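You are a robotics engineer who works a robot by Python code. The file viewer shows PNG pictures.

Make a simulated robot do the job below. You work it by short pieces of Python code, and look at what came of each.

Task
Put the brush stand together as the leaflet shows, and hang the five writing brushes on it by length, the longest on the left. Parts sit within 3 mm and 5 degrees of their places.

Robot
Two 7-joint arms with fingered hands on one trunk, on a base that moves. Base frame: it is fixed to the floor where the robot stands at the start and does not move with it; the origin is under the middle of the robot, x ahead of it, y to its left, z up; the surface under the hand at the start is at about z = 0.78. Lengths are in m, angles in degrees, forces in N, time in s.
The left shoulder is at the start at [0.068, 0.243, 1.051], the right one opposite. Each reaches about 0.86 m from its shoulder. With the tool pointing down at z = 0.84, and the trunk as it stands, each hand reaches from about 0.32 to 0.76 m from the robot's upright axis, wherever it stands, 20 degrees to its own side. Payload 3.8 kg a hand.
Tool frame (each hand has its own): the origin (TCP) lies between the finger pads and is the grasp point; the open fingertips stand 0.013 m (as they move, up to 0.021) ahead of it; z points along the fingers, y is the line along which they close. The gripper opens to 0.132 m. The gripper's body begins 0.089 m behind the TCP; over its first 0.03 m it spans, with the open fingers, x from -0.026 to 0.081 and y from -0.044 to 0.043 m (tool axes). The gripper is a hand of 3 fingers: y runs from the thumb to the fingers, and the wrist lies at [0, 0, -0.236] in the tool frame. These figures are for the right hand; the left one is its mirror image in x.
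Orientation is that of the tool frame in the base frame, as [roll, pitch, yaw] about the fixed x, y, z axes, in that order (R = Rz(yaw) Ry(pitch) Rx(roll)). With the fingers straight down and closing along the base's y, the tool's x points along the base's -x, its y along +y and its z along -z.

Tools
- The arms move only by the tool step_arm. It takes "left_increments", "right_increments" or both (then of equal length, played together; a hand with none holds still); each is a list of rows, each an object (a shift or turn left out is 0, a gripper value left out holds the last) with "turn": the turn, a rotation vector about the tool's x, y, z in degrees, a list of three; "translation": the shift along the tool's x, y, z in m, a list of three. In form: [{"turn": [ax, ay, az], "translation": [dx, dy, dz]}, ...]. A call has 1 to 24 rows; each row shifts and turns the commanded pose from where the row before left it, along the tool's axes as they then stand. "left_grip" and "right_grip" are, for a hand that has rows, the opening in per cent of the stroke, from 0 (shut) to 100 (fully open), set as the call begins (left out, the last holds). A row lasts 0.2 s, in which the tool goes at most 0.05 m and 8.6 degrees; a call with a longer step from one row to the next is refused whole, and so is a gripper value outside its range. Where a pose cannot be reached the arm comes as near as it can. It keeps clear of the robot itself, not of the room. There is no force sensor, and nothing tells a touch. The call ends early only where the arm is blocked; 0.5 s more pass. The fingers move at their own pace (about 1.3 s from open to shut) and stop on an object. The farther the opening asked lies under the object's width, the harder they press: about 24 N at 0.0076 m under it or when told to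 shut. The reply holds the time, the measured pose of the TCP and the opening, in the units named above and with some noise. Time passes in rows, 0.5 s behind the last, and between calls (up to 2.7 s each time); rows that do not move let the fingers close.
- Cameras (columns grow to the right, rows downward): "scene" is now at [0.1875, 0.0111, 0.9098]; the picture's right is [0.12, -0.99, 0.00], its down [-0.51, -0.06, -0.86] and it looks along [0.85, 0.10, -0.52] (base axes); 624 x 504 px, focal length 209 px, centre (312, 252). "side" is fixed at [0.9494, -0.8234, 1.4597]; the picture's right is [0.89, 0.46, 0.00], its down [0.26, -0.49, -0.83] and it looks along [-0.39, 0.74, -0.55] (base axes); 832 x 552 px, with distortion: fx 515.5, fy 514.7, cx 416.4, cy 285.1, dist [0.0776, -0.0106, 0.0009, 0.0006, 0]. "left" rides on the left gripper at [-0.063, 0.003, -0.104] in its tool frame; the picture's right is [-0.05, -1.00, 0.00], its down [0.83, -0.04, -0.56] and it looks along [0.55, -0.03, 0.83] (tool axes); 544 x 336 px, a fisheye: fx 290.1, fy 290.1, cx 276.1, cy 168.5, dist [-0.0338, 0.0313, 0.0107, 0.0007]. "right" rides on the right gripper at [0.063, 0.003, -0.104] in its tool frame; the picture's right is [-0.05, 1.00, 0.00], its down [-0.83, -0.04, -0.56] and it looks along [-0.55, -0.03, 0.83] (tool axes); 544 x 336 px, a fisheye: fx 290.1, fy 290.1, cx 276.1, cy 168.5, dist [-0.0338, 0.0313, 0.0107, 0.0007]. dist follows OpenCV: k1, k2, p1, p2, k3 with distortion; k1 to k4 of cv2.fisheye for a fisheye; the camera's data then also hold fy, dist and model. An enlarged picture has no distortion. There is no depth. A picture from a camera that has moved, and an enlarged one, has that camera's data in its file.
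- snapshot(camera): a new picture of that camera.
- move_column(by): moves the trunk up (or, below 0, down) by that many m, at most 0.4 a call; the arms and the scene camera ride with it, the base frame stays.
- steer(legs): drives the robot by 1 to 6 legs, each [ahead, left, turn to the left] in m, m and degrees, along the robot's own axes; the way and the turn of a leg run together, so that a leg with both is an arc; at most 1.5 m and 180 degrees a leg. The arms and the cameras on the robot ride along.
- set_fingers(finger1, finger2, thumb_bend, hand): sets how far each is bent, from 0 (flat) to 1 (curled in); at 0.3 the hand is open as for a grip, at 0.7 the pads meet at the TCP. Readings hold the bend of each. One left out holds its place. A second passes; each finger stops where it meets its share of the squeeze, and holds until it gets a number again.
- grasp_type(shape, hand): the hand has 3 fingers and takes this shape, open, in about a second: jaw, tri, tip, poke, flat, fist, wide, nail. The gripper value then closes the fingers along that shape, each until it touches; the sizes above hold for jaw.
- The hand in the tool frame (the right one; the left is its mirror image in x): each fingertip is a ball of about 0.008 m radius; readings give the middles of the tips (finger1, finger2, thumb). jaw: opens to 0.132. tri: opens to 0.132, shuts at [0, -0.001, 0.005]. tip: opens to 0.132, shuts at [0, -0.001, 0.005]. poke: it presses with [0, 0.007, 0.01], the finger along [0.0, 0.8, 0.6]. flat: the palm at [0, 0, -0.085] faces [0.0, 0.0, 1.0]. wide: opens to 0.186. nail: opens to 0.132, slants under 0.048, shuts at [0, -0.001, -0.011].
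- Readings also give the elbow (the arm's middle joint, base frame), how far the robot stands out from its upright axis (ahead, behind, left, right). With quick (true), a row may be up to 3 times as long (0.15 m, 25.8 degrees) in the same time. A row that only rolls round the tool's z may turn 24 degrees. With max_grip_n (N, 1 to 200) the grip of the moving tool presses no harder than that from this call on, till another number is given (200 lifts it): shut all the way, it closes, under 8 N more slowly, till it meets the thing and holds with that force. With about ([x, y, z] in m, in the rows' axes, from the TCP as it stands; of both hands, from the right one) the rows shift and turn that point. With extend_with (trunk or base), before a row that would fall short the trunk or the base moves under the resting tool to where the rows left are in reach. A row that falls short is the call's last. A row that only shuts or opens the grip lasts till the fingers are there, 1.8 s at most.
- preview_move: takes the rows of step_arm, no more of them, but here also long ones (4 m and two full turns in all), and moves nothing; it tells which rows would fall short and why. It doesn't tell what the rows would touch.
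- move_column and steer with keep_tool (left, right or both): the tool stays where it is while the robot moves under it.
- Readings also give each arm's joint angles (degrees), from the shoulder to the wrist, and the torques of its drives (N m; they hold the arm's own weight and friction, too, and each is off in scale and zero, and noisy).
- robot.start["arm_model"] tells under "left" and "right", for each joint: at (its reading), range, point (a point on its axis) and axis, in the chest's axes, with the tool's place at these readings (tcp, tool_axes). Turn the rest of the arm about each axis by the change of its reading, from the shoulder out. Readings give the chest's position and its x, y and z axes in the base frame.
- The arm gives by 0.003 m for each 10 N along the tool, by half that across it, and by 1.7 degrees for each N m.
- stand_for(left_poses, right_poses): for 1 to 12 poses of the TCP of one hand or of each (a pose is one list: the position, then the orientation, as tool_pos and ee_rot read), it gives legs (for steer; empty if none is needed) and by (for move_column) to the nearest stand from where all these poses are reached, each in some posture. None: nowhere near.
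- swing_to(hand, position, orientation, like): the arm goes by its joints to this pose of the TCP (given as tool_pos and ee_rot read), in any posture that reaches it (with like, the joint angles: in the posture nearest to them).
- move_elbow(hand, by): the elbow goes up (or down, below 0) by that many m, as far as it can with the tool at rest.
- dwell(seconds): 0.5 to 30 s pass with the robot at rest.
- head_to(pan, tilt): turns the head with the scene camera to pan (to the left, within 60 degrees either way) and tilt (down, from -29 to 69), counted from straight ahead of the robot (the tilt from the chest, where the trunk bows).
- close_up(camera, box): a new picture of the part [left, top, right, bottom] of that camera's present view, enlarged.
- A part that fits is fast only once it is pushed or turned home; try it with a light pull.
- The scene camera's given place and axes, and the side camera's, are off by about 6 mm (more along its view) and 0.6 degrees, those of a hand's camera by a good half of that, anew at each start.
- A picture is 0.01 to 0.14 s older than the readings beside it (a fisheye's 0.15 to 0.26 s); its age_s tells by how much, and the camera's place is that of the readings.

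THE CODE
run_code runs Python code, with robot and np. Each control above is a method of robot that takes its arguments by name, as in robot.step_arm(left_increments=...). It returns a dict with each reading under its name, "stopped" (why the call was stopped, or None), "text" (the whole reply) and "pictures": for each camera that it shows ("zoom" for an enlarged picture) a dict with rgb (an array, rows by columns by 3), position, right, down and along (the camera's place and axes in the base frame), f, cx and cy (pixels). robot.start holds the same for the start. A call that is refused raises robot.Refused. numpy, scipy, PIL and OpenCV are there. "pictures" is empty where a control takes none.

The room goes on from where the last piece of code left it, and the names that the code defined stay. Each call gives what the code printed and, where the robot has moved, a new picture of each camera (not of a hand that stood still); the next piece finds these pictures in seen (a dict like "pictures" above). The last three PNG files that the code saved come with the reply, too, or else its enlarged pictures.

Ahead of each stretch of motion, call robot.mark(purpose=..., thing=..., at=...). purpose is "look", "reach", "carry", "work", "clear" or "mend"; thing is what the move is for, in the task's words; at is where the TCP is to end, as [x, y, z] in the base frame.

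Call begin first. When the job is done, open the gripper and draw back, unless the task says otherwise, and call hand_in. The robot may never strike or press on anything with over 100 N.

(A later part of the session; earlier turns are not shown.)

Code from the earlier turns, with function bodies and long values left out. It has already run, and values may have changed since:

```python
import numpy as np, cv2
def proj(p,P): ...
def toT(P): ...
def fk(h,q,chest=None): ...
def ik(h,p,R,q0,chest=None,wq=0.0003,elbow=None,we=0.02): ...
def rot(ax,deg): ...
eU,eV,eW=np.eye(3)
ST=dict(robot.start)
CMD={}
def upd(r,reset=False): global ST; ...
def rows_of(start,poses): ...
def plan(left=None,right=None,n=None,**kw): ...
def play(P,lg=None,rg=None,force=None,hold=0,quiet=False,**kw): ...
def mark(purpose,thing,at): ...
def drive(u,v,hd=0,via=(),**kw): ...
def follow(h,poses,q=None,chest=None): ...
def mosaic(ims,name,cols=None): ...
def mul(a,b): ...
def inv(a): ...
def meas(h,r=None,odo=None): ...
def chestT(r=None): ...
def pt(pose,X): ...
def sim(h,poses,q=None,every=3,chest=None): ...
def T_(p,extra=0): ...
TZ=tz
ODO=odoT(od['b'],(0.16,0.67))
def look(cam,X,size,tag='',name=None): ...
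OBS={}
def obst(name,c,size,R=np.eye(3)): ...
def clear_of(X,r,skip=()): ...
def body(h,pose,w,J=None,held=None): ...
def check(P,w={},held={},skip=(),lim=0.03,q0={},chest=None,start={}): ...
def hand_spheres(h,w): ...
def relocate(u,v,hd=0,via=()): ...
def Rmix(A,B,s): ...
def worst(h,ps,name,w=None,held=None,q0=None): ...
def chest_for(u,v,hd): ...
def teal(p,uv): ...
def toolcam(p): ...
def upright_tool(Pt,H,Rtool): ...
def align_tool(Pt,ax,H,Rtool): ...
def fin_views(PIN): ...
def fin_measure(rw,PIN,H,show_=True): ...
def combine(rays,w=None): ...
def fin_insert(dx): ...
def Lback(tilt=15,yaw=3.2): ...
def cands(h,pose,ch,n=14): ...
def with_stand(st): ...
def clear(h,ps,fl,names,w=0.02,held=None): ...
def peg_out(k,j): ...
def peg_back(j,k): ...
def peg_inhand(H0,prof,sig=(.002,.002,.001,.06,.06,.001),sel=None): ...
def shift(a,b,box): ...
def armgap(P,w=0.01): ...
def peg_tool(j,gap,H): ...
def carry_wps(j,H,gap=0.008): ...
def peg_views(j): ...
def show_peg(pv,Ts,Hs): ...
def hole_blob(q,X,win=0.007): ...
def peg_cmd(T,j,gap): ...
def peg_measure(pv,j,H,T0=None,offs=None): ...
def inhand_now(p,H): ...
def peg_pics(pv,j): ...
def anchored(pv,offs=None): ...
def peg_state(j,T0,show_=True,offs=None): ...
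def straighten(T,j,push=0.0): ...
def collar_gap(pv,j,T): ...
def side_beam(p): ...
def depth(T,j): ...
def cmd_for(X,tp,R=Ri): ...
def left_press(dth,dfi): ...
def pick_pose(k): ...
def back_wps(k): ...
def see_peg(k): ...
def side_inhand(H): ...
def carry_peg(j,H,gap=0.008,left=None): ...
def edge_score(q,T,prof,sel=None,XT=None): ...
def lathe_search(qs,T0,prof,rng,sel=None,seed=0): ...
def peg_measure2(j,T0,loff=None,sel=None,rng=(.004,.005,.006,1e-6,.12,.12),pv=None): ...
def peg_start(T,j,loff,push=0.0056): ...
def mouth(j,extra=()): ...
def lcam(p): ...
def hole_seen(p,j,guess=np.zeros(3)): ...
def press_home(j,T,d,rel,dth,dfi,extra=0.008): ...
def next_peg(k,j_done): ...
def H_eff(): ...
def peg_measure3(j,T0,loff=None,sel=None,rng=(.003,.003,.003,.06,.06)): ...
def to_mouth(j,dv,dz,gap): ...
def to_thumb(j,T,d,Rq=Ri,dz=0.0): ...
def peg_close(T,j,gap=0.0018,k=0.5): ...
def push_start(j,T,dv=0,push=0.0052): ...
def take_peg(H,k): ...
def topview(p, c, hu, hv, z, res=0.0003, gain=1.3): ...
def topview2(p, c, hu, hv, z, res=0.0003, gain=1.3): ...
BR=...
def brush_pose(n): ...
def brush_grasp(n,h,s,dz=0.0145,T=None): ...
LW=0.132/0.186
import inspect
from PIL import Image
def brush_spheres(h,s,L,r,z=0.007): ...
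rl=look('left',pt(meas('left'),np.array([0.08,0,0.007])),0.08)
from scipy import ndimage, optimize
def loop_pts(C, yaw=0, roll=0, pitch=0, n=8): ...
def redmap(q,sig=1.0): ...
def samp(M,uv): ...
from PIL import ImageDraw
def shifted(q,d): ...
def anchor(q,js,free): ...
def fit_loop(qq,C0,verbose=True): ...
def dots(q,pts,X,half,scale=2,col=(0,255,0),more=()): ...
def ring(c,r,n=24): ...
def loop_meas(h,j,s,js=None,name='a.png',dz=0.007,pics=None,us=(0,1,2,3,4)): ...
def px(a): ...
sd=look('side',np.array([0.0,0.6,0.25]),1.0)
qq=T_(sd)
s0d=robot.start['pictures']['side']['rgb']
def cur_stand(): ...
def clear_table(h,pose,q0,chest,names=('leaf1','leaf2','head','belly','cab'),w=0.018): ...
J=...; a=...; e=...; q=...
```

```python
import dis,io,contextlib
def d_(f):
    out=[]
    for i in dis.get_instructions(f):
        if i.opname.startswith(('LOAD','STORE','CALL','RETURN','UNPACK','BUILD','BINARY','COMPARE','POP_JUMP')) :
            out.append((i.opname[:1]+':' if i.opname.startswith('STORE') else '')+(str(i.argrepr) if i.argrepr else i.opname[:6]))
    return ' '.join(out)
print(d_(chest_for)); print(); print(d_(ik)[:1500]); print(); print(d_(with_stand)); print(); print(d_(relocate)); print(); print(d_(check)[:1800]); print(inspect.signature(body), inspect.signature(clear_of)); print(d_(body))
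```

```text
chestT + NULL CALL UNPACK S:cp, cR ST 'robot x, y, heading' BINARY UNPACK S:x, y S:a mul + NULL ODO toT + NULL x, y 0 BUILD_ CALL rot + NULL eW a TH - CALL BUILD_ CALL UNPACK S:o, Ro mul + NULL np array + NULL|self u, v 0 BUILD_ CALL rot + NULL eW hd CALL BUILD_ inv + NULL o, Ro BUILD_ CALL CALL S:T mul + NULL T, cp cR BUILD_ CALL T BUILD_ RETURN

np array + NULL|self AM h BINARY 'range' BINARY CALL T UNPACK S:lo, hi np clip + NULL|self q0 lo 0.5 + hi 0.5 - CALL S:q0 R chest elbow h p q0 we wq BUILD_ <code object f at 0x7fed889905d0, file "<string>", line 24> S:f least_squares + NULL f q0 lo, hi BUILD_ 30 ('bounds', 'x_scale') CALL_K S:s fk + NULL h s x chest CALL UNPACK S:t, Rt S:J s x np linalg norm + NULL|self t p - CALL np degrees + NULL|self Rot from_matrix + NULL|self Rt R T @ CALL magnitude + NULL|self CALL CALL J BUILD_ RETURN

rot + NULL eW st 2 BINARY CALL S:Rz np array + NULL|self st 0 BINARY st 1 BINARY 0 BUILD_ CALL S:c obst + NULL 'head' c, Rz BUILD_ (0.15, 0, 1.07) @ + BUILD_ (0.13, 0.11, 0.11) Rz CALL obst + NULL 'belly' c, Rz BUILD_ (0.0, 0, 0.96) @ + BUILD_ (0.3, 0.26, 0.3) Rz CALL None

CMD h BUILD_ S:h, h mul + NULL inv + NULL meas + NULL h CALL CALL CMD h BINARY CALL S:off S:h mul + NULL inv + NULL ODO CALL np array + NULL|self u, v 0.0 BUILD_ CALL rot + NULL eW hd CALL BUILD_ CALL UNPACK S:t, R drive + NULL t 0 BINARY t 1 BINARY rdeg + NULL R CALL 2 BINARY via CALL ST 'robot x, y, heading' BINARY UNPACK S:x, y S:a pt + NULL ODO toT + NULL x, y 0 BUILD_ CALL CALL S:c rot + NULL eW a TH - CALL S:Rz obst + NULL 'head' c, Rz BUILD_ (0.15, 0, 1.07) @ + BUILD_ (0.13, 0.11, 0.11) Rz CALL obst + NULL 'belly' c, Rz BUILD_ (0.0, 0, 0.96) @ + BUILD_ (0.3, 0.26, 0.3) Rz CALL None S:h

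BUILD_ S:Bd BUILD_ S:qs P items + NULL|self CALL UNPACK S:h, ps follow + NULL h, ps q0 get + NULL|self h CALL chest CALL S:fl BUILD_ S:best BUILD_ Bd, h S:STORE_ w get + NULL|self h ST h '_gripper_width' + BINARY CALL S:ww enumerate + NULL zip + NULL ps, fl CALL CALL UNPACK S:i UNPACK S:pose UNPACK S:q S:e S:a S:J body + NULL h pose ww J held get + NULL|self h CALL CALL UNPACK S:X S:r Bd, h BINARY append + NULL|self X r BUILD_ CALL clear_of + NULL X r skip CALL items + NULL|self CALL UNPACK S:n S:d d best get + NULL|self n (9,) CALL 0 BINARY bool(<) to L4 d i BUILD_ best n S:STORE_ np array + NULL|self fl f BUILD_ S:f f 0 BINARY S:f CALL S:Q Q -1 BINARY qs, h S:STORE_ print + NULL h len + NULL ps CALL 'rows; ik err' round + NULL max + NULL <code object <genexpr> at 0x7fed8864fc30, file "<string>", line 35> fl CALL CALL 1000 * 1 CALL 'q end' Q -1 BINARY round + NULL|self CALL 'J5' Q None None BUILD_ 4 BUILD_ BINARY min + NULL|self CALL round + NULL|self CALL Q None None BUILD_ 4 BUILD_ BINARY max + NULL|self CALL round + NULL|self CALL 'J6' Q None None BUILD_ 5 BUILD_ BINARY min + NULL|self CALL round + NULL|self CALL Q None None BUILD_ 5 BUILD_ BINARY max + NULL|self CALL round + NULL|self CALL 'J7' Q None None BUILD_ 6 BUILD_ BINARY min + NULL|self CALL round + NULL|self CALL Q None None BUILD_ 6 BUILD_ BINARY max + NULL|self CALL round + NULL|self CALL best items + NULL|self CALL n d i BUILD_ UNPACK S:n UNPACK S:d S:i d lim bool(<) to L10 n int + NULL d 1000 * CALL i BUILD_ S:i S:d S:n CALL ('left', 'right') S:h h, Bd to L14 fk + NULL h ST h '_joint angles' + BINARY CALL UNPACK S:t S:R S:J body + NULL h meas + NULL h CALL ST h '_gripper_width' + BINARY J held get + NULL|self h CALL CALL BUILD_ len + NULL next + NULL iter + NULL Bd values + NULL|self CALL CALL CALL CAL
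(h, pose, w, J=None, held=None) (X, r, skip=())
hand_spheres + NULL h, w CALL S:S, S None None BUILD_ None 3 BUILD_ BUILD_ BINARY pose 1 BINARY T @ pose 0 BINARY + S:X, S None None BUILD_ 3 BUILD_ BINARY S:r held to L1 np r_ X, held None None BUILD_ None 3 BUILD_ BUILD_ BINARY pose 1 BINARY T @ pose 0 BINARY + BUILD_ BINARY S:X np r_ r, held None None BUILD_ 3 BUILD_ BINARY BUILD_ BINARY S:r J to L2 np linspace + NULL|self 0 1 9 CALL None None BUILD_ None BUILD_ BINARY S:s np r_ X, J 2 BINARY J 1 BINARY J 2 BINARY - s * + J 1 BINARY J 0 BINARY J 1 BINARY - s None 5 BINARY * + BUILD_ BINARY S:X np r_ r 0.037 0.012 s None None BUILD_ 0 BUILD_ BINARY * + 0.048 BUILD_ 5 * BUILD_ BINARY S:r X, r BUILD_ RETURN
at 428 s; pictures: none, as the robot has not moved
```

```python
def lean(g,ax,deg,about=None):
    p,R=g; Q=rot(ax,deg); c=p+R@np.array([0,0,0.007]) 
    return (c+Q@(p-c),Q@R)
def evalp(h,poses,q0,ch,w=0.018,names=('leaf1','leaf2','head','belly')):
    fl=follow(h,poses,q0,ch); best={}
    for pose,(q,e,a,J) in zip(poses,fl):
        X,r_=body(h,pose,w,J)
        for n,d in clear_of(X,r_).items():
            if n in names: best[n]=min(best.get(n,9),d)
    q,e,a,J=fl[-1]
    return q.round(),round(max(f[1] for f in fl)*1e3,1),J[1].round(2),{n:int(d*1e3) for n,d in best.items()}
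gK=brush_grasp('black','left',0.075); gG=lean(brush_grasp('green','right',0.045),eU,6); gB=brush_grasp('blue','right',0.055)
print(pt(gG,np.array([0,0,-0.236])))
qL0=np.array([84,19,-79,64,76,-76,-44.]); qR0=np.array([100,50,-90,90,100,-85,-50.])
def down(g,z=1.09,n=8): return [(g[0]+[0,0,(z-g[0][2])*(1-i/n)],g[1]) for i in range(n+1)]
for st_ in [(0.10,-0.33,-20),(0.10,-0.33,-35),(0.10,-0.33,-50),(0.14,-0.33,-35),(0.14,-0.28,-35),(0.14,-0.28,-50),(0.06,-0.35,-45)]:
    ch,T=chest_for(*st_); with_stand(st_)
    print(st_)
    print('  L',evalp('left',down(gK),qL0,ch))
    print('  R',evalp('right',down(gG),qR0,ch))
```

```text
[ 0.4956 -0.5082  1.0289]
(0.1, -0.33, -20)
  L (array([ 90.,  -6., -79.,  37.,  81., -77., -12.]), np.float64(0.0), array([ 0.42, -0.35,  1.1 ]), {'leaf1': 5, 'leaf2': 144, 'head': 25, 'belly': 3})
  R (array([ 90.,  33., -95.,  91.,  88., -61., -28.]), np.float64(0.0), array([ 0.33, -0.73,  1.15]), {'leaf1': -11, 'leaf2': 138, 'head': 127, 'belly': 105})
(0.1, -0.33, -35)
  L (array([ 85.,  19., -80.,  66.,  80., -77.,   7.]), np.float64(0.0), array([ 0.51, -0.35,  1.1 ]), {'leaf1': -6, 'leaf2': 144, 'head': 126, 'belly': 65})
  R (array([ 94.,  14., -94.,  74.,  93., -64., -42.]), np.float64(0.0), array([ 0.28, -0.68,  1.14]), {'leaf1': -11, 'leaf2': 138, 'head': 107, 'belly': 58})
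(0.1, -0.33, -50)
  L (array([ 80.,  40., -81.,  85.,  80., -74.,  20.]), np.float64(0.0), array([ 0.58, -0.36,  1.12]), {'leaf1': 28, 'leaf2': 144, 'head': 189, 'belly': 121})
  R (array([ 97.,  -6., -93.,  54.,  97., -68., -58.]), np.float64(0.0), array([ 0.24, -0.62,  1.13]), {'leaf1': -11, 'leaf2': 138, 'head': 25, 'belly': 13})
(0.14, -0.33, -35)
  L (array([ 86.,  18., -82.,  72.,  80., -76.,  14.]), np.float64(0.0), array([ 0.55, -0.35,  1.11]), {'leaf1': 9, 'leaf2': 144, 'head': 122, 'belly': 62})
  R (array([ 94.,  19., -95.,  87.,  89., -63., -34.]), np.float64(0.0), array([ 0.31, -0.71,  1.15]), {'leaf1': -11, 'leaf2': 138, 'head': 89, 'belly': 72})
(0.14, -0.28, -35)
  L (array([ 87.,   7., -80.,  52.,  81., -77.,   5.]), np.float64(0.0), array([ 0.51, -0.34,  1.1 ]), {'leaf1': -9, 'leaf2': 144, 'head': 81, 'belly': 34})
  R (array([ 91.,  25., -94.,  87.,  89., -64., -41.]), np.float64(0.0), array([ 0.29, -0.69,  1.14]), {'leaf1': -11, 'leaf2': 138, 'head': 118, 'belly': 86})
(0.14, -0.28, -50)
  L (array([ 83.,  30., -81.,  75.,  80., -76.,  21.]), np.float64(0.0), array([ 0.58, -0.36,  1.11]), {'leaf1': 27, 'leaf2': 144, 'head': 159, 'belly': 93})
  R (array([ 95.,   7., -93.,  70.,  94., -66., -55.]), np.float64(0.0), array([ 0.25, -0.64,  1.13]), {'leaf1': -11, 'leaf2': 138, 'head': 78, 'belly': 41})
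(0.06, -0.35, -45)
  L (array([ 80.,  38., -80.,  79.,  80., -75.,  11.]), np.float64(0.0), array([ 0.53, -0.35,  1.11]), {'leaf1': 4, 'leaf2': 144, 'head': 183, 'belly': 115})
  R (array([ 96., -11., -91.,  40.,  99., -69., -62.]), np.float64(0.0), array([ 0.23, -0.6 ,  1.12]), {'leaf1': -11, 'leaf2': 138, 'head': 5, 'belly': 3})
at 428 s; pictures: none, as the robot has not moved
```

```python
S=hand_spheres('right',0.018); print(len(S)); print((S*1e3).round().astype(int).tolist())
def d_box(X,r_,name):
    c,hh,R=OBS[name]; q=np.abs((X-c)@R)-hh
    return np.linalg.norm(np.maximum(q,0),axis=1)+np.minimum(q.max(1),0)-r_
ch,T=chest_for(0.13,-0.31,-38)
for s in (0.035,0.05):
  for ln,pi in [(6,0),(9,0),(12,0),(6,6),(6,-6),(9,-6)]:
    g=lean(lean(brush_grasp('green','right',s),eU,ln),eV,pi)
    out=[]
    for back in (0,0.05,0.1,0.15,0.2):
        pose=(g[0]-g[1][:,2]*back,g[1]); q,e,a,J=follow('right',[pose],qR0,ch)[0]
        X,r_=body('right',pose,0.018,J); d=d_box(X,r_,'leaf1'); out.append((int(d.min()*1e3),int(d.argmin())))
    print(s,ln,pi,out)
```

```text
31
[[12, 17, 5, 9], [12, 25, -7, 9], [12, 32, -19, 12], [12, 40, -32, 12], [14, 48, -46, 14], [14, 37, -67, 14], [-12, 17, 5, 9], [-12, 25, -7, 9], [-12, 32, -19, 12], [-12, 40, -32, 12], [-14, 48, -46, 14], [-14, 37, -67, 14], [0, -17, 5, 9], [0, -25, -7, 9], [0, -32, -19, 12], [0, -40, -32, 12], [0, -48, -46, 14], [0, -37, -67, 14], [0, -17, -108, 28], [0, -12, -130, 29], [0, 17, -108, 28], [0, 12, -130, 29], [0, 0, -160, 31], [0, 0, -200, 34], [0, 0, -236, 38], [66, 10, -108, 19], [66, -10, -108, 19], [40, 0, -118, 12], [55, 0, -135, 8], [-36, 0, -112, 14], [-36, 0, -128, 14]]
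0.035 6 0 [(29, 25), (26, 25), (32, 20), (19, 4), (7, 4)]
0.035 9 0 [(34, 25), (35, 25), (40, 5), (25, 4), (21, 4)]
0.035 12 0 [(40, 25), (44, 25), (45, 4), (33, 4), (34, 4)]
0.035 6 6 [(34, 25), (29, 25), (32, 25), (35, 5), (24, 4)]
0.035 6 -6 [(26, 25), (26, 25), (23, 5), (5, 4), (10, 4)]
0.035 9 -6 [(32, 25), (35, 25), (29, 5), (14, 4), (22, 4)]
0.05 6 0 [(22, 25), (25, 25), (24, 5), (7, 4), (6, 4)]
0.05 9 0 [(28, 25), (34, 25), (29, 4), (16, 4), (19, 4)]
0.05 12 0 [(34, 25), (43, 25), (33, 4), (25, 4), (33, 4)]
0.05 6 6 [(26, 25), (25, 25), (32, 25), (23, 4), (12, 4)]
0.05 6 -6 [(21, 25), (24, 21), (13, 5), (0, 4), (8, 10)]
0.05 9 -6 [(27, 25), (32, 20), (18, 4), (11, 4), (21, 10)]
at 428 s; pictures: none, as the robot has not moved
```

```python
with_stand((0.136,0.625,-10))
sd=look('side',np.array([0.12,0.6,0.85]),1.1); qq=T_(sd)
im=Image.fromarray(np.clip(sd['rgb']*1.7,0,255).astype(np.uint8)).resize((1664,1100),Image.BICUBIC); d=ImageDraw.Draw(im)
Rz=rot(eW,-10); c=np.array([0.136,0.625,0])
for z,col in [(0.78,(255,0,0)),(0.95,(255,255,0)),(0.62,(0,255,255))]:
    for rr in (0.10,0.18):
        a=np.linspace(0,2*np.pi,60); Pn=c+np.c_[rr*np.cos(a),rr*np.sin(a),z+0*a]
        uv=proj(qq,Pn)*2; d.line([tuple(x) for x in uv],fill=col)
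    uv=proj(qq,np.array([c+[0,0,z]+Rz@np.array(x) for x in [(0.18,0,0),(-0.18,0,0),(0,0,0),(0,-0.18,0),(0,0.18,0)]]))*2; d.line([tuple(x) for x in uv],fill=col)
im.crop((350,0,1350,1100)).save('a.png')
```

```text
at 428 s; pictures: a.png
```

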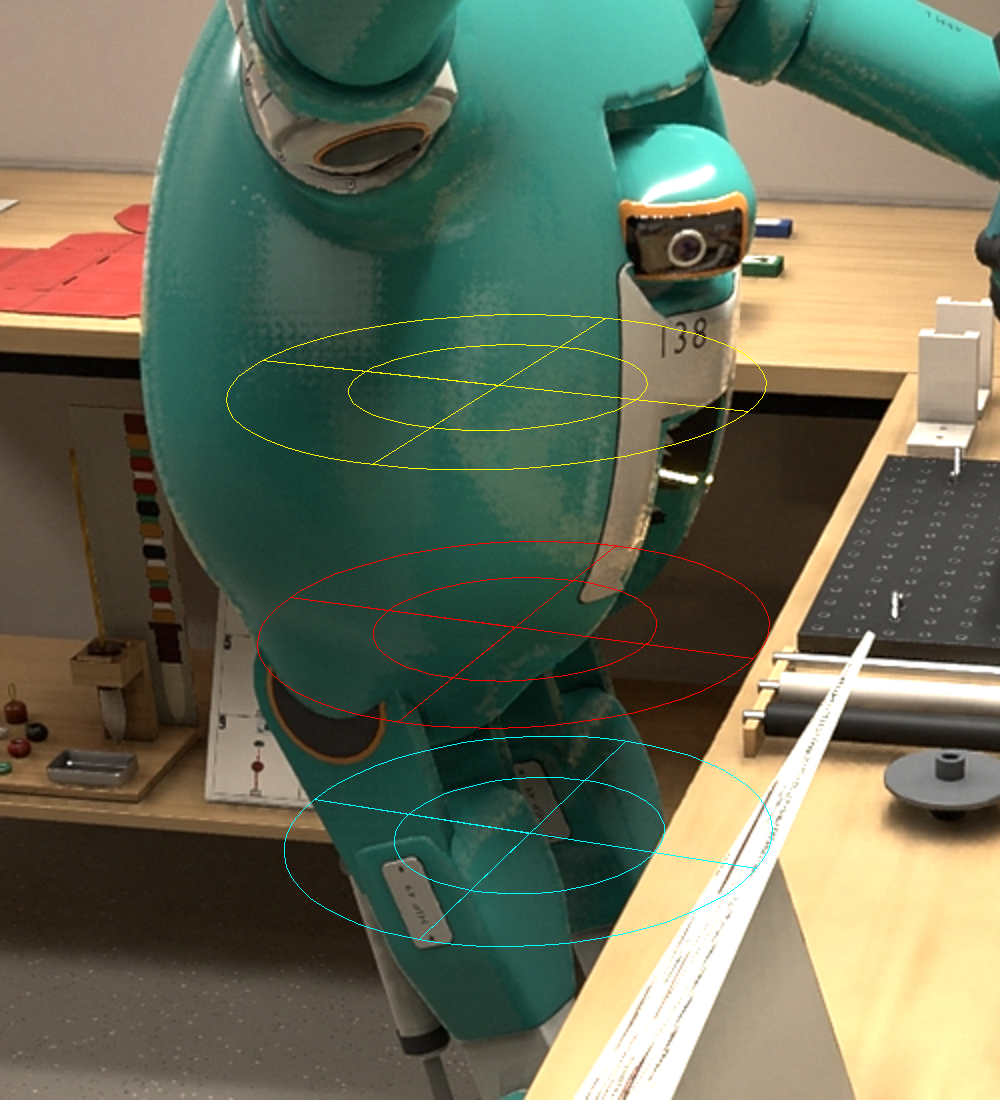

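```python
obst('redb',np.array([0.7376,0.6834,0.985]),np.array([0.016,0.016,0.25]))
gK=brush_grasp('black','left',0.075); gG=lean(brush_grasp('green','right',0.042),eU,4)
for st_ in [(0.115,-0.31,-48),(0.115,-0.29,-45),(0.115,-0.33,-45),(0.11,-0.29,-52)]:
    ch,T=chest_for(*st_); with_stand(st_)
    print(st_)
    print('  L',evalp('left',down(gK),qL0,ch))
    print('  R',evalp('right',down(gG,0.83,2),qR0,ch))
    print('  left pre in present frame',mul(inv(T),(gK[0]+[0,0,0.3],gK[1]))[0].round(3), mul(inv(T),(gK[0]+[0,0,0.3],gK[1]))[1][:,0].round(2))
    print('  right pre in present frame',mul(inv(T),(gG[0]+[0,-0.05,0.3],gG[1]))[0].round(3), mul(inv(T),gG)[1][:,0].round(2))
with_stand((0.136,0.625,-10))
```

```text
(0.115, -0.31, -48)
  L (array([ 82.,  33., -81.,  79.,  80., -75.,  19.]), np.float64(0.0), array([ 0.57, -0.36,  1.11]), {'leaf1': 22, 'leaf2': 144, 'head': 169, 'belly': 103})
  R (array([ 95.,   1., -91.,  63.,  92., -69., -53.]), np.float64(0.0), array([ 0.25, -0.63,  1.13]), {'leaf1': 17, 'leaf2': 134, 'head': 53, 'belly': 25})
  left pre in present frame [0.639 0.601 1.094] [0.82 0.57 0.  ]
  right pre in present frame [0.581 0.685 1.094] [-0.83 -0.55  0.01]
(0.115, -0.29, -45)
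  L (array([ 83.,  25., -80.,  69.,  81., -76.,  13.]), np.float64(0.0), array([ 0.54, -0.35,  1.11]), {'leaf1': 7, 'leaf2': 144, 'head': 146, 'belly': 82})
  R (array([ 94.,   7., -91.,  66.,  91., -69., -52.]), np.float64(0.0), array([ 0.25, -0.63,  1.13]), {'leaf1': 17, 'leaf2': 134, 'head': 78, 'belly': 39})
  left pre in present frame [0.648 0.559 1.094] [0.85 0.53 0.  ]
  right pre in present frame [0.595 0.646 1.094] [-0.86 -0.51  0.01]
(0.115, -0.33, -45)
  L (array([ 82.,  33., -82.,  81.,  80., -75.,  19.]), np.float64(0.0), array([ 0.57, -0.36,  1.11]), {'leaf1': 22, 'leaf2': 144, 'head': 167, 'belly': 101})
  R (array([ 94.,   2., -91.,  66.,  91., -69., -48.]), np.float64(0.0), array([ 0.26, -0.65,  1.13]), {'leaf1': 17, 'leaf2': 134, 'head': 60, 'belly': 29})
  left pre in present frame [0.625 0.592 1.094] [0.85 0.53 0.  ]
  right pre in present frame [0.572 0.679 1.094] [-0.86 -0.51  0.01]
(0.11, -0.29, -52)
  L (array([ 81.,  36., -80.,  78.,  81., -75.,  19.]), np.float64(0.0), array([ 0.57, -0.36,  1.11]), {'leaf1': 22, 'leaf2': 144, 'head': 177, 'belly': 109})
  R (array([ 95.,  -4., -91.,  54.,  94., -70., -61.]), np.float64(0.0), array([ 0.23, -0.6 ,  1.12]), {'leaf1': 17, 'leaf2': 134, 'head': 33, 'belly': 15})
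  left pre in present frame [0.656 0.625 1.094] [0.78 0.63 0.  ]
  right pre in present frame [0.593 0.704 1.094] [-0.79 -0.61  0.01]
at 428 s; pictures: none, as the robot has not moved
```

```python
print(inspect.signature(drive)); print(d_(drive))
S1=(0.115,-0.32,-46)
ch1,T1=chest_for(*S1)
p1,R1=CMD['left']
trv=mul(inv(T1),(gK[0]+[0,0,0.32],gK[1])); print(trv)
wps=[(p1+[-0.045,0,0.002],R1,0.3),(np.array([0.655,0.655,1.06]),Rmix(R1,trv[1],0.4),0.9),(trv[0],trv[1],0.9)]
P=plan(left=wps); print(len(P['left']))
q=check(P,{'left':0.032},lim=0.04)
print(follow('left',P['left'])[-1][3])
```

```text
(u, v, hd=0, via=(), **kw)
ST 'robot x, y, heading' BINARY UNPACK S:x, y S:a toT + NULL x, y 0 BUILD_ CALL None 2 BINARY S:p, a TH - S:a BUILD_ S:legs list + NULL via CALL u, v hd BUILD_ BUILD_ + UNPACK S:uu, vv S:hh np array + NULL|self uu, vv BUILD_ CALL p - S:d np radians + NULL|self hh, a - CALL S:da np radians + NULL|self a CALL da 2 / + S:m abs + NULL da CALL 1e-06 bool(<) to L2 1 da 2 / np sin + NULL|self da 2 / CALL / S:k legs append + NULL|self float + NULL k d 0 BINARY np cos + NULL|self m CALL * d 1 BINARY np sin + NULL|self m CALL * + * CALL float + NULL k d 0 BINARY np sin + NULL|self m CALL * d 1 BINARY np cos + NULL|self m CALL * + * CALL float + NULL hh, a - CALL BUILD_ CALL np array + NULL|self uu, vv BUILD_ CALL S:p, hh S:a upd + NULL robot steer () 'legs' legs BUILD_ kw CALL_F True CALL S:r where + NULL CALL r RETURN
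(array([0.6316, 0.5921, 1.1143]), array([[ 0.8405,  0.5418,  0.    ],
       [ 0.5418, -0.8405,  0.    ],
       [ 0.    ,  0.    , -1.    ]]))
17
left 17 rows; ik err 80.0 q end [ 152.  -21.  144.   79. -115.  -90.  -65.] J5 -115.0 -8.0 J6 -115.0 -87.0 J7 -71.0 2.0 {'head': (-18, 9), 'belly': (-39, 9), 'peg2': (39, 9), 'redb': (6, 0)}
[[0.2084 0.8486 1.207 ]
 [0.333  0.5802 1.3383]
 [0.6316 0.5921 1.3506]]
at 428 s; pictures: none, as the robot has not moved
```

```python
import types
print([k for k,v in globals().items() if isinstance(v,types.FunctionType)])
print(d_(play))
```

```text
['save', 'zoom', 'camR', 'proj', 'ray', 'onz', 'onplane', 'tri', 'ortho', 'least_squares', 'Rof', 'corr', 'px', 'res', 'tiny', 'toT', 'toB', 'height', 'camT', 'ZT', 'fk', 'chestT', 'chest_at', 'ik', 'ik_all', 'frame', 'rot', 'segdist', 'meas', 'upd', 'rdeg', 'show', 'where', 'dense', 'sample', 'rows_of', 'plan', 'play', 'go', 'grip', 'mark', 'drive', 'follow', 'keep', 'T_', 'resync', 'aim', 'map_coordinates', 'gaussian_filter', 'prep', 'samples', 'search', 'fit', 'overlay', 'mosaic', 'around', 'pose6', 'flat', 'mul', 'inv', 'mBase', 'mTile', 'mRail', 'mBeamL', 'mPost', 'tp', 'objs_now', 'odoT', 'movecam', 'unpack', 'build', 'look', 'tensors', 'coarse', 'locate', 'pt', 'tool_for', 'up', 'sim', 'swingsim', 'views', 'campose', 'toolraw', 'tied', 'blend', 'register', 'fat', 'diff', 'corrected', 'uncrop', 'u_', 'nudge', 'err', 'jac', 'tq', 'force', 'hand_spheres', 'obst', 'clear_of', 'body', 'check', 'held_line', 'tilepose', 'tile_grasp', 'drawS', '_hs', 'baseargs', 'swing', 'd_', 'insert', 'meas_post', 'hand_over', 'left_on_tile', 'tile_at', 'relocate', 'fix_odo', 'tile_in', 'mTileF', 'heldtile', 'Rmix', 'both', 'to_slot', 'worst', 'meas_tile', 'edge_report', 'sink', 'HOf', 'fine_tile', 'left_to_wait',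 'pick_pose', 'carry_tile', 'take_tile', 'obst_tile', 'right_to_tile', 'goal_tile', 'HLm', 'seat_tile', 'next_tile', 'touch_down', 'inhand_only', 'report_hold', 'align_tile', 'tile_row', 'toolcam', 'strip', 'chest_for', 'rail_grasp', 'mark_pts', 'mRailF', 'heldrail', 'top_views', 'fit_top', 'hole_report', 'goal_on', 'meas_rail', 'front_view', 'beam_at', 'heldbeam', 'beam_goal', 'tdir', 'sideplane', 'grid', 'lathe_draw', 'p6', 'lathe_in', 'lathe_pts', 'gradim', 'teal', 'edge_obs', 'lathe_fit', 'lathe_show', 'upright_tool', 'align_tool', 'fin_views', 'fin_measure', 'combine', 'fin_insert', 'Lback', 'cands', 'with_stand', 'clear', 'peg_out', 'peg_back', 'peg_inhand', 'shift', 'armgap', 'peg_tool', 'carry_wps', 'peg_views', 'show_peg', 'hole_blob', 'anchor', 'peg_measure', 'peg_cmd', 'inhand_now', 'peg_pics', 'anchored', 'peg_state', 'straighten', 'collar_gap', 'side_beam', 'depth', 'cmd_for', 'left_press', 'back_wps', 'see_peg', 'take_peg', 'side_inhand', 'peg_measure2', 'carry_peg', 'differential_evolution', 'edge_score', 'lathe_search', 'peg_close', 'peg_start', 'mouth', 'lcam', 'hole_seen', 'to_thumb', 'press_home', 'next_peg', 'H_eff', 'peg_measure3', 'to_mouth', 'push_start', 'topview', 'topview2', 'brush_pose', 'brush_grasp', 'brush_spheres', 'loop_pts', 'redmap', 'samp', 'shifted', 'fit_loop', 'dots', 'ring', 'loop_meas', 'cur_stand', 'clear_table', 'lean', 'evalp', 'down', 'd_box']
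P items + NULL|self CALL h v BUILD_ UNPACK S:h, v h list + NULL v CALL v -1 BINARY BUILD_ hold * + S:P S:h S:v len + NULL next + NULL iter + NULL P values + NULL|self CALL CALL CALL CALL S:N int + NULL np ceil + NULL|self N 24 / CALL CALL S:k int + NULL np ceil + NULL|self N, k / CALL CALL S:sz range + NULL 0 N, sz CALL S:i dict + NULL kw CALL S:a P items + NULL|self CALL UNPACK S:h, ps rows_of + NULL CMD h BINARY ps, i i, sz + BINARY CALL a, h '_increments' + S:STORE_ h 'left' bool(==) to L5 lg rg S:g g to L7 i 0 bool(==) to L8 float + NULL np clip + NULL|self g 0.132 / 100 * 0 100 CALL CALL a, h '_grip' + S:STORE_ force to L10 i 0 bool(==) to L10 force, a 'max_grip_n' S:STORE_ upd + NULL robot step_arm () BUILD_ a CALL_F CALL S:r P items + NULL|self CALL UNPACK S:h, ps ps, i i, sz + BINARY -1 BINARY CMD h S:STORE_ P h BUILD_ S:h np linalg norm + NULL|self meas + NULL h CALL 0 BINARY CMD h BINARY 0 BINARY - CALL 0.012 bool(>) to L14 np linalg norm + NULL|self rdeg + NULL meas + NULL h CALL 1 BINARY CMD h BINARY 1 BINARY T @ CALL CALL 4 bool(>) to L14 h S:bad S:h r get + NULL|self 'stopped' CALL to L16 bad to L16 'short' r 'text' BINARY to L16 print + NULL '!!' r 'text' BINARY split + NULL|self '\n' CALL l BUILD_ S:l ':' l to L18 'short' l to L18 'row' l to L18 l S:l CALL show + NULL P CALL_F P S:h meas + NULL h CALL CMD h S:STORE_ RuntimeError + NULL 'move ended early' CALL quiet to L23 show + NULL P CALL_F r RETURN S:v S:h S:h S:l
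at 428 s; pictures: none, as the robot has not moved
```

```python
def preview(P,start=None):
    a={h+'_increments':rows_of(CMD[h],ps) for h,ps in P.items()}
    r=robot.preview_move(**a); return r['text']
print(preview(P))
# alternative: back out further to the right/front first so the wrist keeps its distance from the shoulder
wps2=[(p1+[-0.045,0,0.002],R1,0.3),(np.array([0.66,0.60,1.04]),Rmix(R1,trv[1],0.55),0.9),(trv[0],trv[1],0.9)]
P2=plan(left=wps2); print(len(P2['left'])); print(preview(P2)); q=check(P2,{'left':0.032},lim=0.04)
```

```text
every row is in reach
left fingertips at the last pose, as now bent (base frame): [[0.426, 0.731, 1.109], [0.441, 0.75, 1.109], [0.396, 0.772, 1.11]]
17
every row is in reach
left fingertips at the last pose, as now bent (base frame): [[0.426, 0.731, 1.109], [0.441, 0.75, 1.109], [0.396, 0.772, 1.11]]
left 17 rows; ik err 81.2 q end [ 152.  -21.  145.   79. -115.  -90.  -65.] J5 -115.0 -9.0 J6 -115.0 -86.0 J7 -66.0 2.0 {'head': (-14, 10), 'belly': (-40, 10), 'peg1': (35, 12), 'redb': (6, 0)}
at 428 s; pictures: scene, side
```

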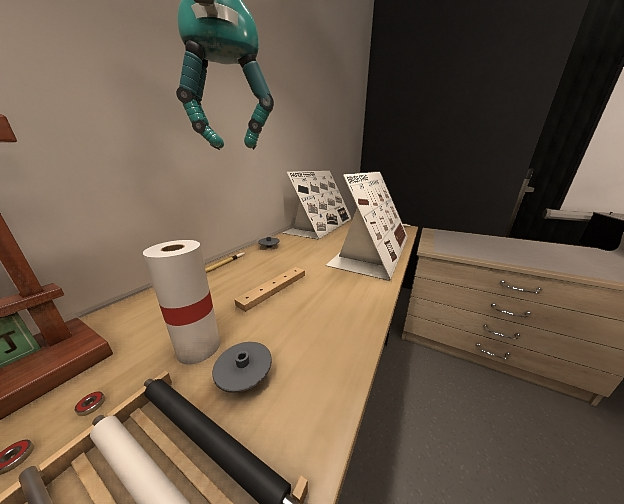

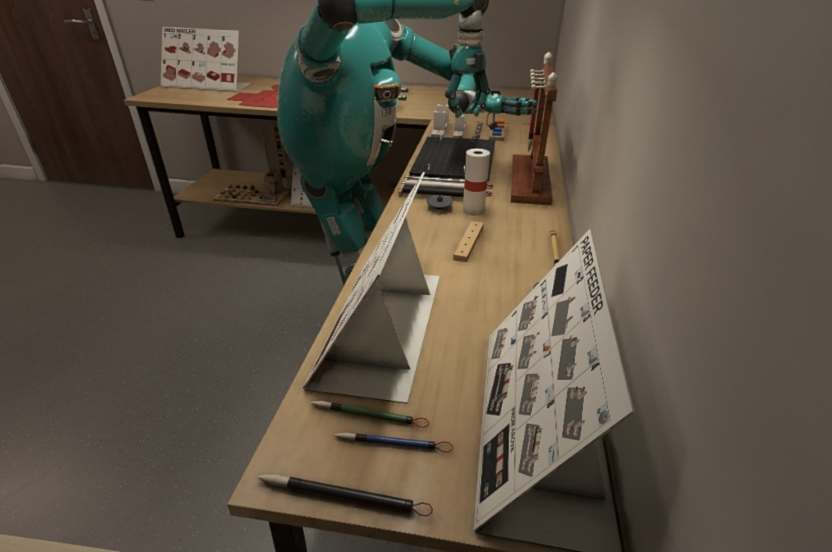

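```python
def follow_el(h,poses,q=None,chest=None,up=10):
    q=np.array(ST[h+'_joint angles'],float) if q is None else np.array(q,float); out=[]
    for p,R in poses:
        t,Rt,J=fk(h,q,chest); S_=J[0]; W=p-R[:,2]*0.236
        ax=(W-S_); L=np.linalg.norm(ax); ax/=L
        o=np.cross(eW,ax)*(1 if h=='left' else -1); o/=np.linalg.norm(o); u_=np.cross(ax,o); u_*=np.sign(u_[2])
        rr=np.sqrt(max(0.315**2-(L/2)**2,0.0))
        el=(S_+W)/2+rr*(o*np.cos(np.radians(up))+u_*np.sin(np.radians(up)))
        q,e,a,J=ik(h,p,R,q,chest,elbow=el,we=0.02); out.append((q,e,a,J))
    return out
for PP in (P,P2):
    for (q,e,a,J),pose in list(zip(follow_el('left',PP['left']),PP['left']))[::2]:
        X,r_=body('left',pose,0.032,J); cl=clear_of(X,r_)
        print(q.round(),round(e*1e3,1),J[1].round(2),{k:int(v*1e3) for k,v in cl.items() if v<0.04})
    print()
```

```text
[ 74.  50. -86. 120. -21. -99.  15.] 0.0 [0.51 0.97 1.11] {'redb': 6}
[  80.   49.  -94.  125.  -18. -107.   20.] 0.0 [0.52 0.96 1.13] {'redb': 24}
[  87.   48.  -90.  130.    2. -111.   24.] 0.0 [0.53 0.94 1.16] {}
[  94.   48.  -84.  130.   27. -110.   29.] 0.0 [0.53 0.92 1.21] {}
[ 101.   48.  -78.  124.   49. -105.   31.] 0.0 [0.53 0.91 1.24] {}
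[ 106.   48.  -75.  115.   68. -100.   29.] 0.0 [0.53 0.91 1.27] {'peg2': 39}
[110.  47. -74. 104.  84. -97.  25.] 0.0 [0.52 0.9  1.29] {}
[112.  45. -74.  90.  98. -96.  20.] 0.0 [0.52 0.88 1.3 ] {}
[114.  43. -76.  80. 108. -97.  16.] 0.0 [0.52 0.87 1.3 ] {}

[ 74.  50. -86. 120. -21. -99.  15.] 0.0 [0.51 0.97 1.11] {'redb': 6}
[  80.   49.  -94.  125.  -18. -107.   20.] 0.0 [0.52 0.96 1.13] {'redb': 23}
[  87.   46.  -91.  128.    2. -111.   24.] 0.0 [0.53 0.93 1.16] {'redb': 37}
[  94.   43.  -85.  125.   26. -109.   29.] 0.0 [0.54 0.9  1.19] {}
[ 100.   42.  -81.  118.   46. -104.   31.] 0.0 [0.54 0.88 1.23] {}
[105.  42. -77. 109.  64. -99.  30.] 0.0 [0.53 0.87 1.25] {'peg1': 39}
[109.  43. -75. 100.  81. -96.  25.] 0.0 [0.53 0.87 1.28] {'peg1': 35}
[112.  43. -75.  89.  97. -96.  20.] 0.0 [0.52 0.87 1.29] {'peg1': 38}
[114.  43. -76.  80. 108. -97.  16.] 0.0 [0.52 0.87 1.3 ] {}
at 428 s; pictures: none, as the robot has not moved
```

```python
wps=[(p1+[-0.045,0,0.002],R1,0.3),(np.array([0.652,0.64,1.05]),Rmix(R1,trv[1],0.45),0.9),(trv[0],trv[1],0.9)]
P=plan(left=wps)
mark('clear','red brush',trv[0])
r=play(P)
print(ST['chest position'], meas('right')[0])
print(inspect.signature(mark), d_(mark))
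```

```text
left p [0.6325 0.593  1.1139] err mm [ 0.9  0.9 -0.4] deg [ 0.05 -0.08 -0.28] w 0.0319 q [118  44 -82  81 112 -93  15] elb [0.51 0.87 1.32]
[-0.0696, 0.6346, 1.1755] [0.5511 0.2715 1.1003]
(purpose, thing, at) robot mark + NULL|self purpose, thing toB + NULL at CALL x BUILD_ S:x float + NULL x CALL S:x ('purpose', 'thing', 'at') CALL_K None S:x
at 434 s; pictures: scene, left, side
```

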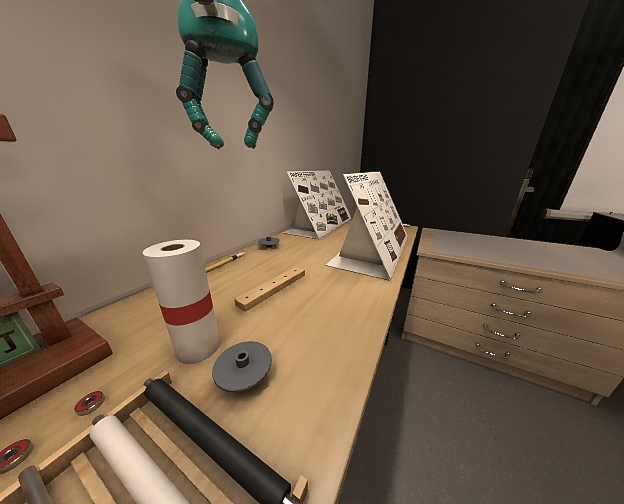

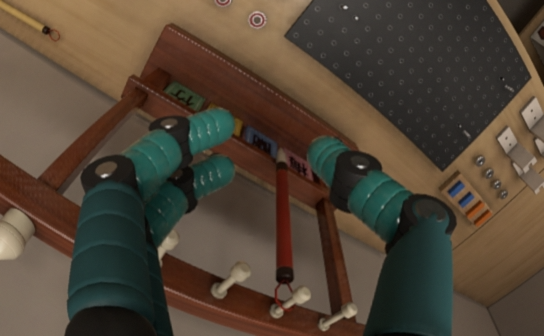

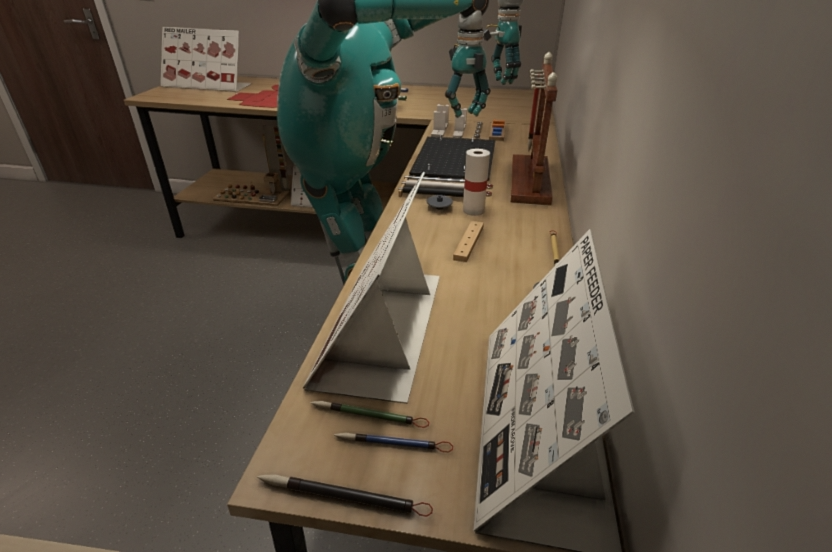

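```python
mark('reach','black brush',gK[0]+[0,0,0.32])
relocate(0.115,-0.32,-46,via=[(0.10,0.33,-46)])
r=upd(robot.head_to(pan=20,tilt=34))
print(meas('left'),meas('right')[0],ST['robot x, y, heading'])
```

```text
robot [ 0.1166 -0.3264] -45.2 chest [ 0.1105 -0.3236  1.1749] pitch 9.9 [-0.471, 0.01] [0.547, 0.28, 0.371, 0.533] t 440.6
(array([ 0.4987, -0.6359,  1.1135]), array([[ 0.999 , -0.0449,  0.    ],
       [-0.0449, -0.999 ,  0.    ],
       [ 0.    , -0.    , -1.    ]])) [ 0.2479 -0.8533  1.1005] [0.2117, -0.274, -27.2]
at 442 s; pictures: scene, right, left, side
```

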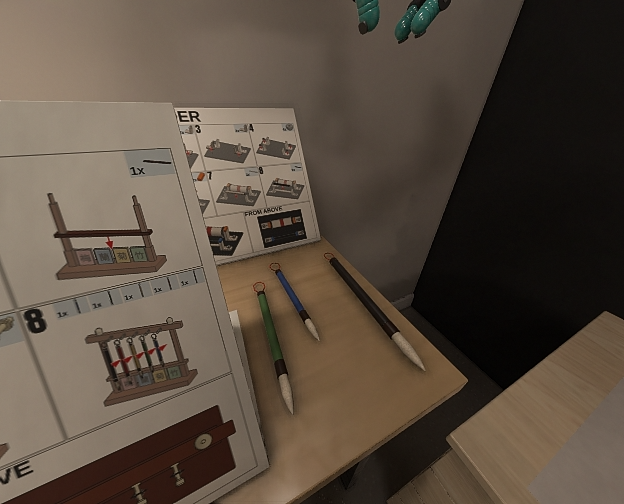

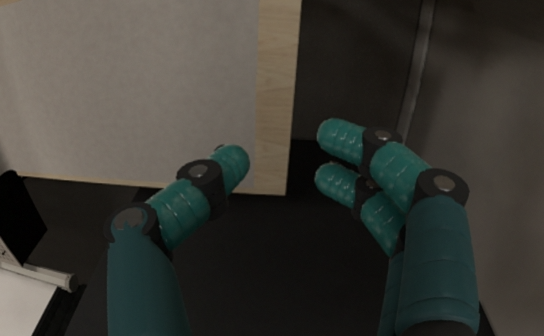

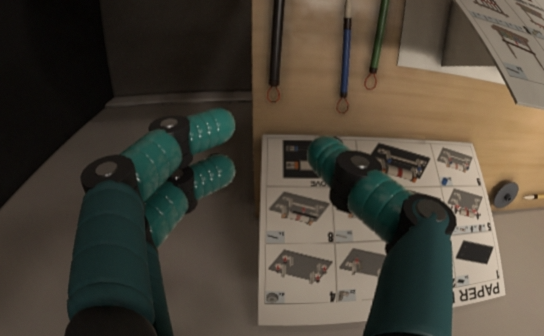

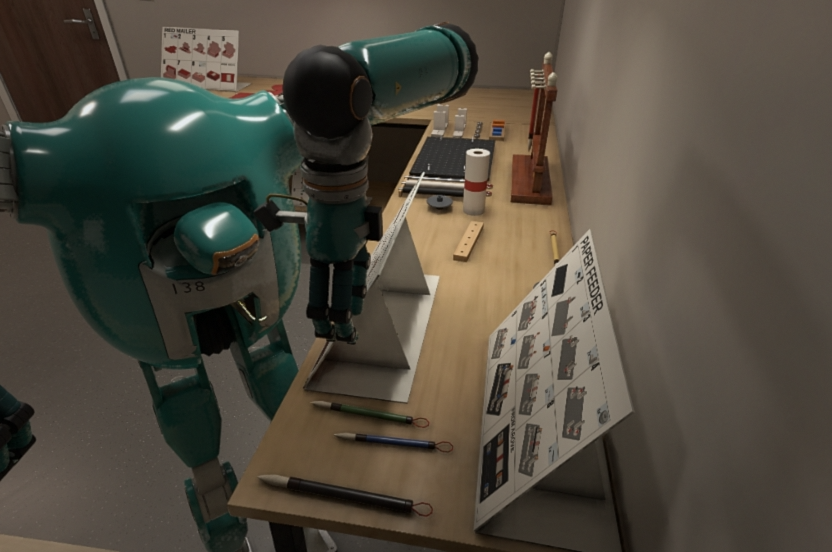

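```python
c=np.array([0.47,-0.56,TZ+0.007])
sc=T_(look('scene',c,0.42)); lf=T_(look('left',np.array([0.55,-0.56,TZ]),0.30)); sd=T_(look('side',c,0.42))
print(d_(topview2)[:900])
ims=[topview2(q,c[:2],0.16,0.12,TZ+0.007,0.0005) for q in (sc,lf,sd)]
mosaic(ims,'a.png',3)
print(ims[0].size)
```

```text
np meshgrid + NULL|self np arange + NULL|self hu hu, res CALL np arange + NULL|self hv, hv res CALL CALL UNPACK S:A, B np stack + NULL|self c 0 BINARY A + c 1 BINARY B + z 0 A * + BUILD_ -1 CALL S:W proj + NULL p, W reshape + NULL|self -1 3 CALL CALL reshape + NULL|self A shape (2,) + CALL astype + NULL|self np float32 CALL S:uv np clip + NULL|self cv2 remap + NULL|self p 'rgb' BINARY uv (Ellipsis, 0) BINARY uv (Ellipsis, 1) BINARY cv2 INTER_CUBIC CALL gain * 0 255 CALL astype + NULL|self np uint8 CALL RETURN
921600
at 442 s; pictures: a.png
```

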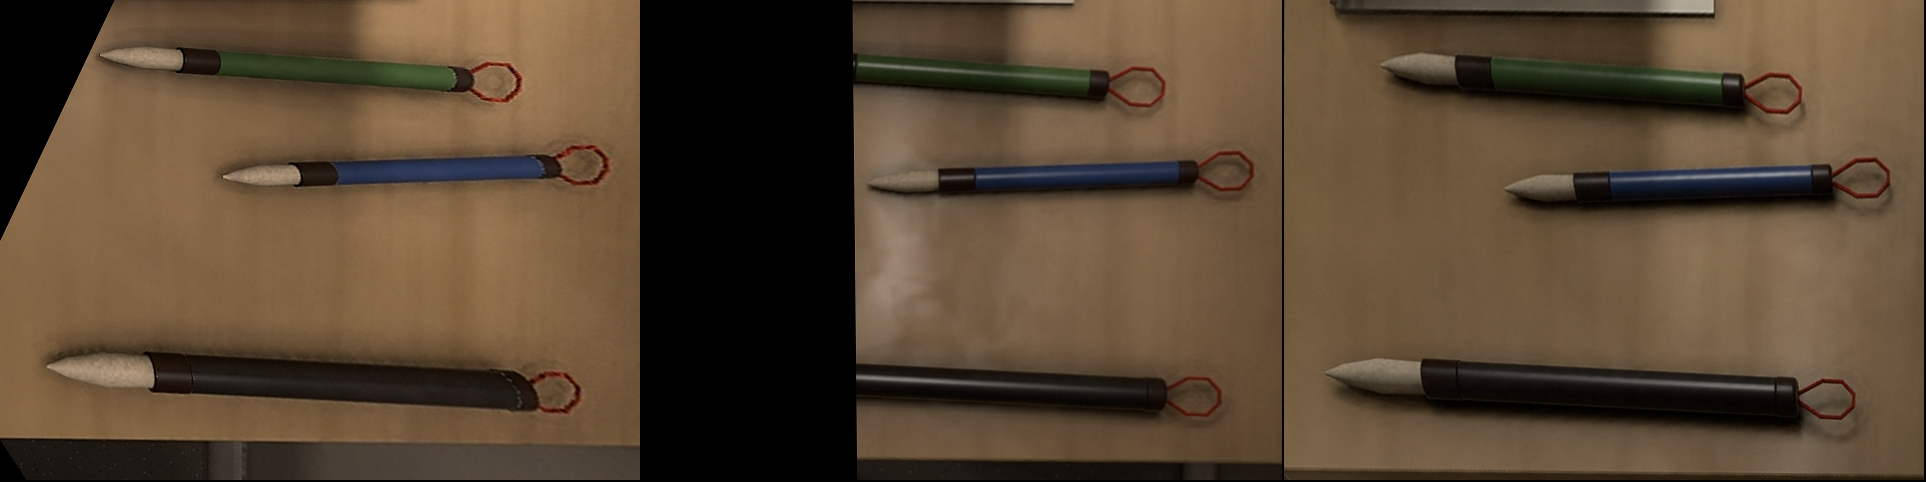

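```python
BR['black']['cap']=np.array([0.5725,-0.6375]); BR['black']['tip']=np.array([0.3358,-0.6252])
BR['green']['cap']=np.array([0.5440,-0.4822]); BR['green']['tip']=np.array([0.3615,-0.4686])
BR['blue']['cap']=np.array([0.588,-0.526]); BR['blue']['tip']=np.array([0.424,-0.5315])
OBS0=dict(OBS)
for n in ('leaf1','leaf2'):
    c_,h_,R_=OBS0[n]; OBS[n]=(c_+[0.004,0.003,0],h_,R_)
gK=brush_grasp('black','left',0.075); print(gK)
pre=(gK[0]+[0,0,0.036],gK[1])
P=plan(left=[(gK[0]+[0,0,0.10],gK[1],0.8),(pre[0],pre[1],0.4)])
for up_ in (10,0,-10):
    q,e,a,J=follow_el('left',P['left'],up=up_)[-1]; X,r_=body('left',pre,0.03,J); print(up_,q.round(),J[1].round(3),{k:int(v*1e3) for k,v in clear_of(X,r_).items() if v<0.06})
mark('reach','black brush',gK[0])
r=play(P,lg=0.028*LW)
def arm_now(h,w=0.02,held=None,lim=0.06):
    t,R_,J=fk(h,np.array(ST[h+'_joint angles'],float)); X,r_=body(h,meas(h),w,J,held); print(h,'elbow',J[1].round(3),{k:int(v*1e3) for k,v in clear_of(X,r_).items() if v<lim})
arm_now('left')
```

```text
(array([ 0.4976, -0.6336,  0.7943]), array([[ 0.9987, -0.0519, -0.    ],
       [-0.0519, -0.9987, -0.    ],
       [ 0.    ,  0.    , -1.    ]]))
10 [ 90.  35. -87.  84.  87. -73.  20.] [ 0.579 -0.36   1.155] {'table': 36, 'leaf1': 53}
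0 [ 83.  34. -77.  84.  80. -80.  19.] [ 0.579 -0.351  1.122] {'table': 36, 'leaf1': 37}
-10 [ 77.  32. -68.  83.  74. -87.  17.] [ 0.573 -0.345  1.091] {'table': 36, 'leaf1': 20}
left p [ 0.4985 -0.6299  0.8299] err mm [ 0.9  3.7 -0.4] deg [-0.01 -0.1  -0.1 ] w 0.0278 q [ 95  36 -95  85  92 -68  20] elb [ 0.58 -0.37  1.18]
left elbow [ 0.578 -0.365  1.178] {'table': 35}
at 445 s; pictures: scene, left, side
```

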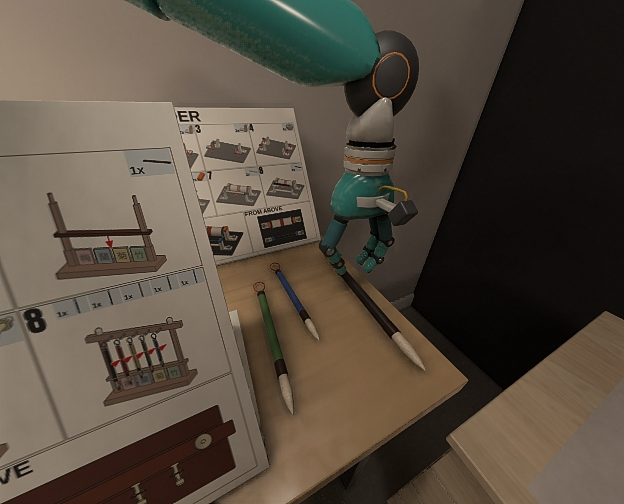

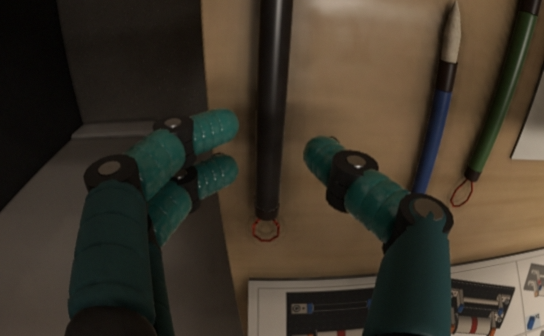

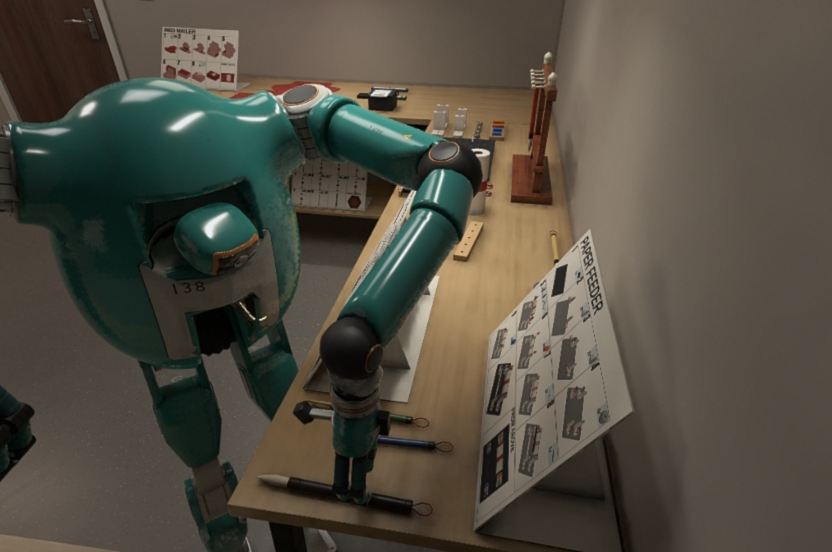

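```python
import cv2
def tool_strip(raw,zt,xr=(-0.04,0.125),yr=(-0.03,0.03),res=0.0002,gain=1.8):
    p=toolcam(raw)
    A,B=np.meshgrid(np.arange(xr[0],xr[1],res),np.arange(yr[1],yr[0],-res))
    W=np.stack([A,B,zt+0*A],-1)
    uv=proj(p,W.reshape(-1,3)).reshape(A.shape+(2,)).astype(np.float32)
    im=np.clip(cv2.remap(p['rgb'],uv[...,0],uv[...,1],cv2.INTER_CUBIC)*gain,0,255).astype(np.uint8)
    return im,A,B
def strip_show(im,A,B,lines=()):
    I=Image.fromarray(im); d=ImageDraw.Draw(I); res=A[0,1]-A[0,0]
    y0=B[0,0]/res; 
    for x in np.arange(np.ceil(A[0,0]*100),A[0,-1]*100):
        X=(x/100-A[0,0])/res; d.line([X,y0-3,X,y0+3],fill=(0,255,255)); d.text((X-3,2),'%d'%x,fill=(0,255,255))
    for (a,b,r_) in lines:
        for sg in (-1,1):
            for X in range(0,A.shape[1],8):
                y=a+b*A[0,X]+sg*r_; d.point((X,(B[0,0]-y)/res),fill=(0,255,0))
    return I
def axis_fit(im,A,B,r_,xs,yc=0,rng=0.01):
    g=ndimage.gaussian_filter(np.log(im.astype(float)+20),(1.5,6,0)); G=np.linalg.norm(np.gradient(g,axis=0),axis=2)
    res=A[0,1]-A[0,0]; X=np.linspace(xs[0],xs[1],40); col=(X-A[0,0])/res
    def sc(a,b,rr):
        return sum(ndimage.map_coordinates(G,[(B[0,0]-(a+b*X+s*rr))/res,col],order=1).mean()**0.5 for s in (-1,1))
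    best=max(((a,b,r_) for a in np.arange(yc-rng,yc+rng,0.0003) for b in np.arange(-0.08,0.081,0.01)),key=lambda t:sc(*t))
    x=optimize.minimize(lambda t:-sc(t[0]*1e-3,t[1]*1e-2,t[2]*1e-3),[best[0]*1e3,best[1]*1e2,r_*1e3],method='Nelder-Mead',options=dict(initial_simplex=np.array([best[0]*1e3,best[1]*1e2,r_*1e3])+np.vstack([np.zeros(3),np.eye(3)*0.3]))).x
    return x[0]*1e-3,x[1]*1e-2,x[2]*1e-3
def hand_brush(h,n,held=False,xs=None):
    sg=1 if h=='left' else -1; m=meas(h); r_=BR[n]['r']
    zt=0.007 if held else (m[0][2]-TZ-r_)/abs(m[1][2,2])
    raw=look(h,pt(m,np.array([sg*0.025,0,zt])),0.16)
    xr=(-0.05,0.115) if h=='left' else (-0.115,0.05)
    im,A,B=tool_strip(raw,zt,xr)
    a,b,rr=axis_fit(im,A,B,r_,xs or sorted((sg*-0.02,sg*0.05)))
    print('zt %.4f y0 %.1f mm slope %.2f deg r %.2f'%(zt,a*1e3,np.degrees(b),rr*1e3))
    return (a,b,rr),strip_show(im,A,B,[(a,b,rr)])
(a,b,rr),I1=hand_brush('left','black')
im,A,B=tool_strip(rl,0.007,(-0.05,0.115)); f2=axis_fit(im,A,B,0.00735,(0.033,0.05)); print(f2)
mosaic([I1,strip_show(im,A,B,[f2])],'a.png',1)
```

```text
zt 0.0422 y0 1.0 mm slope -0.26 deg r 8.13
(np.float64(-0.0006674534309539075), np.float64(0.019962400845101192), np.float64(0.007391297617496214))
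at 445 s; pictures: a.png
```

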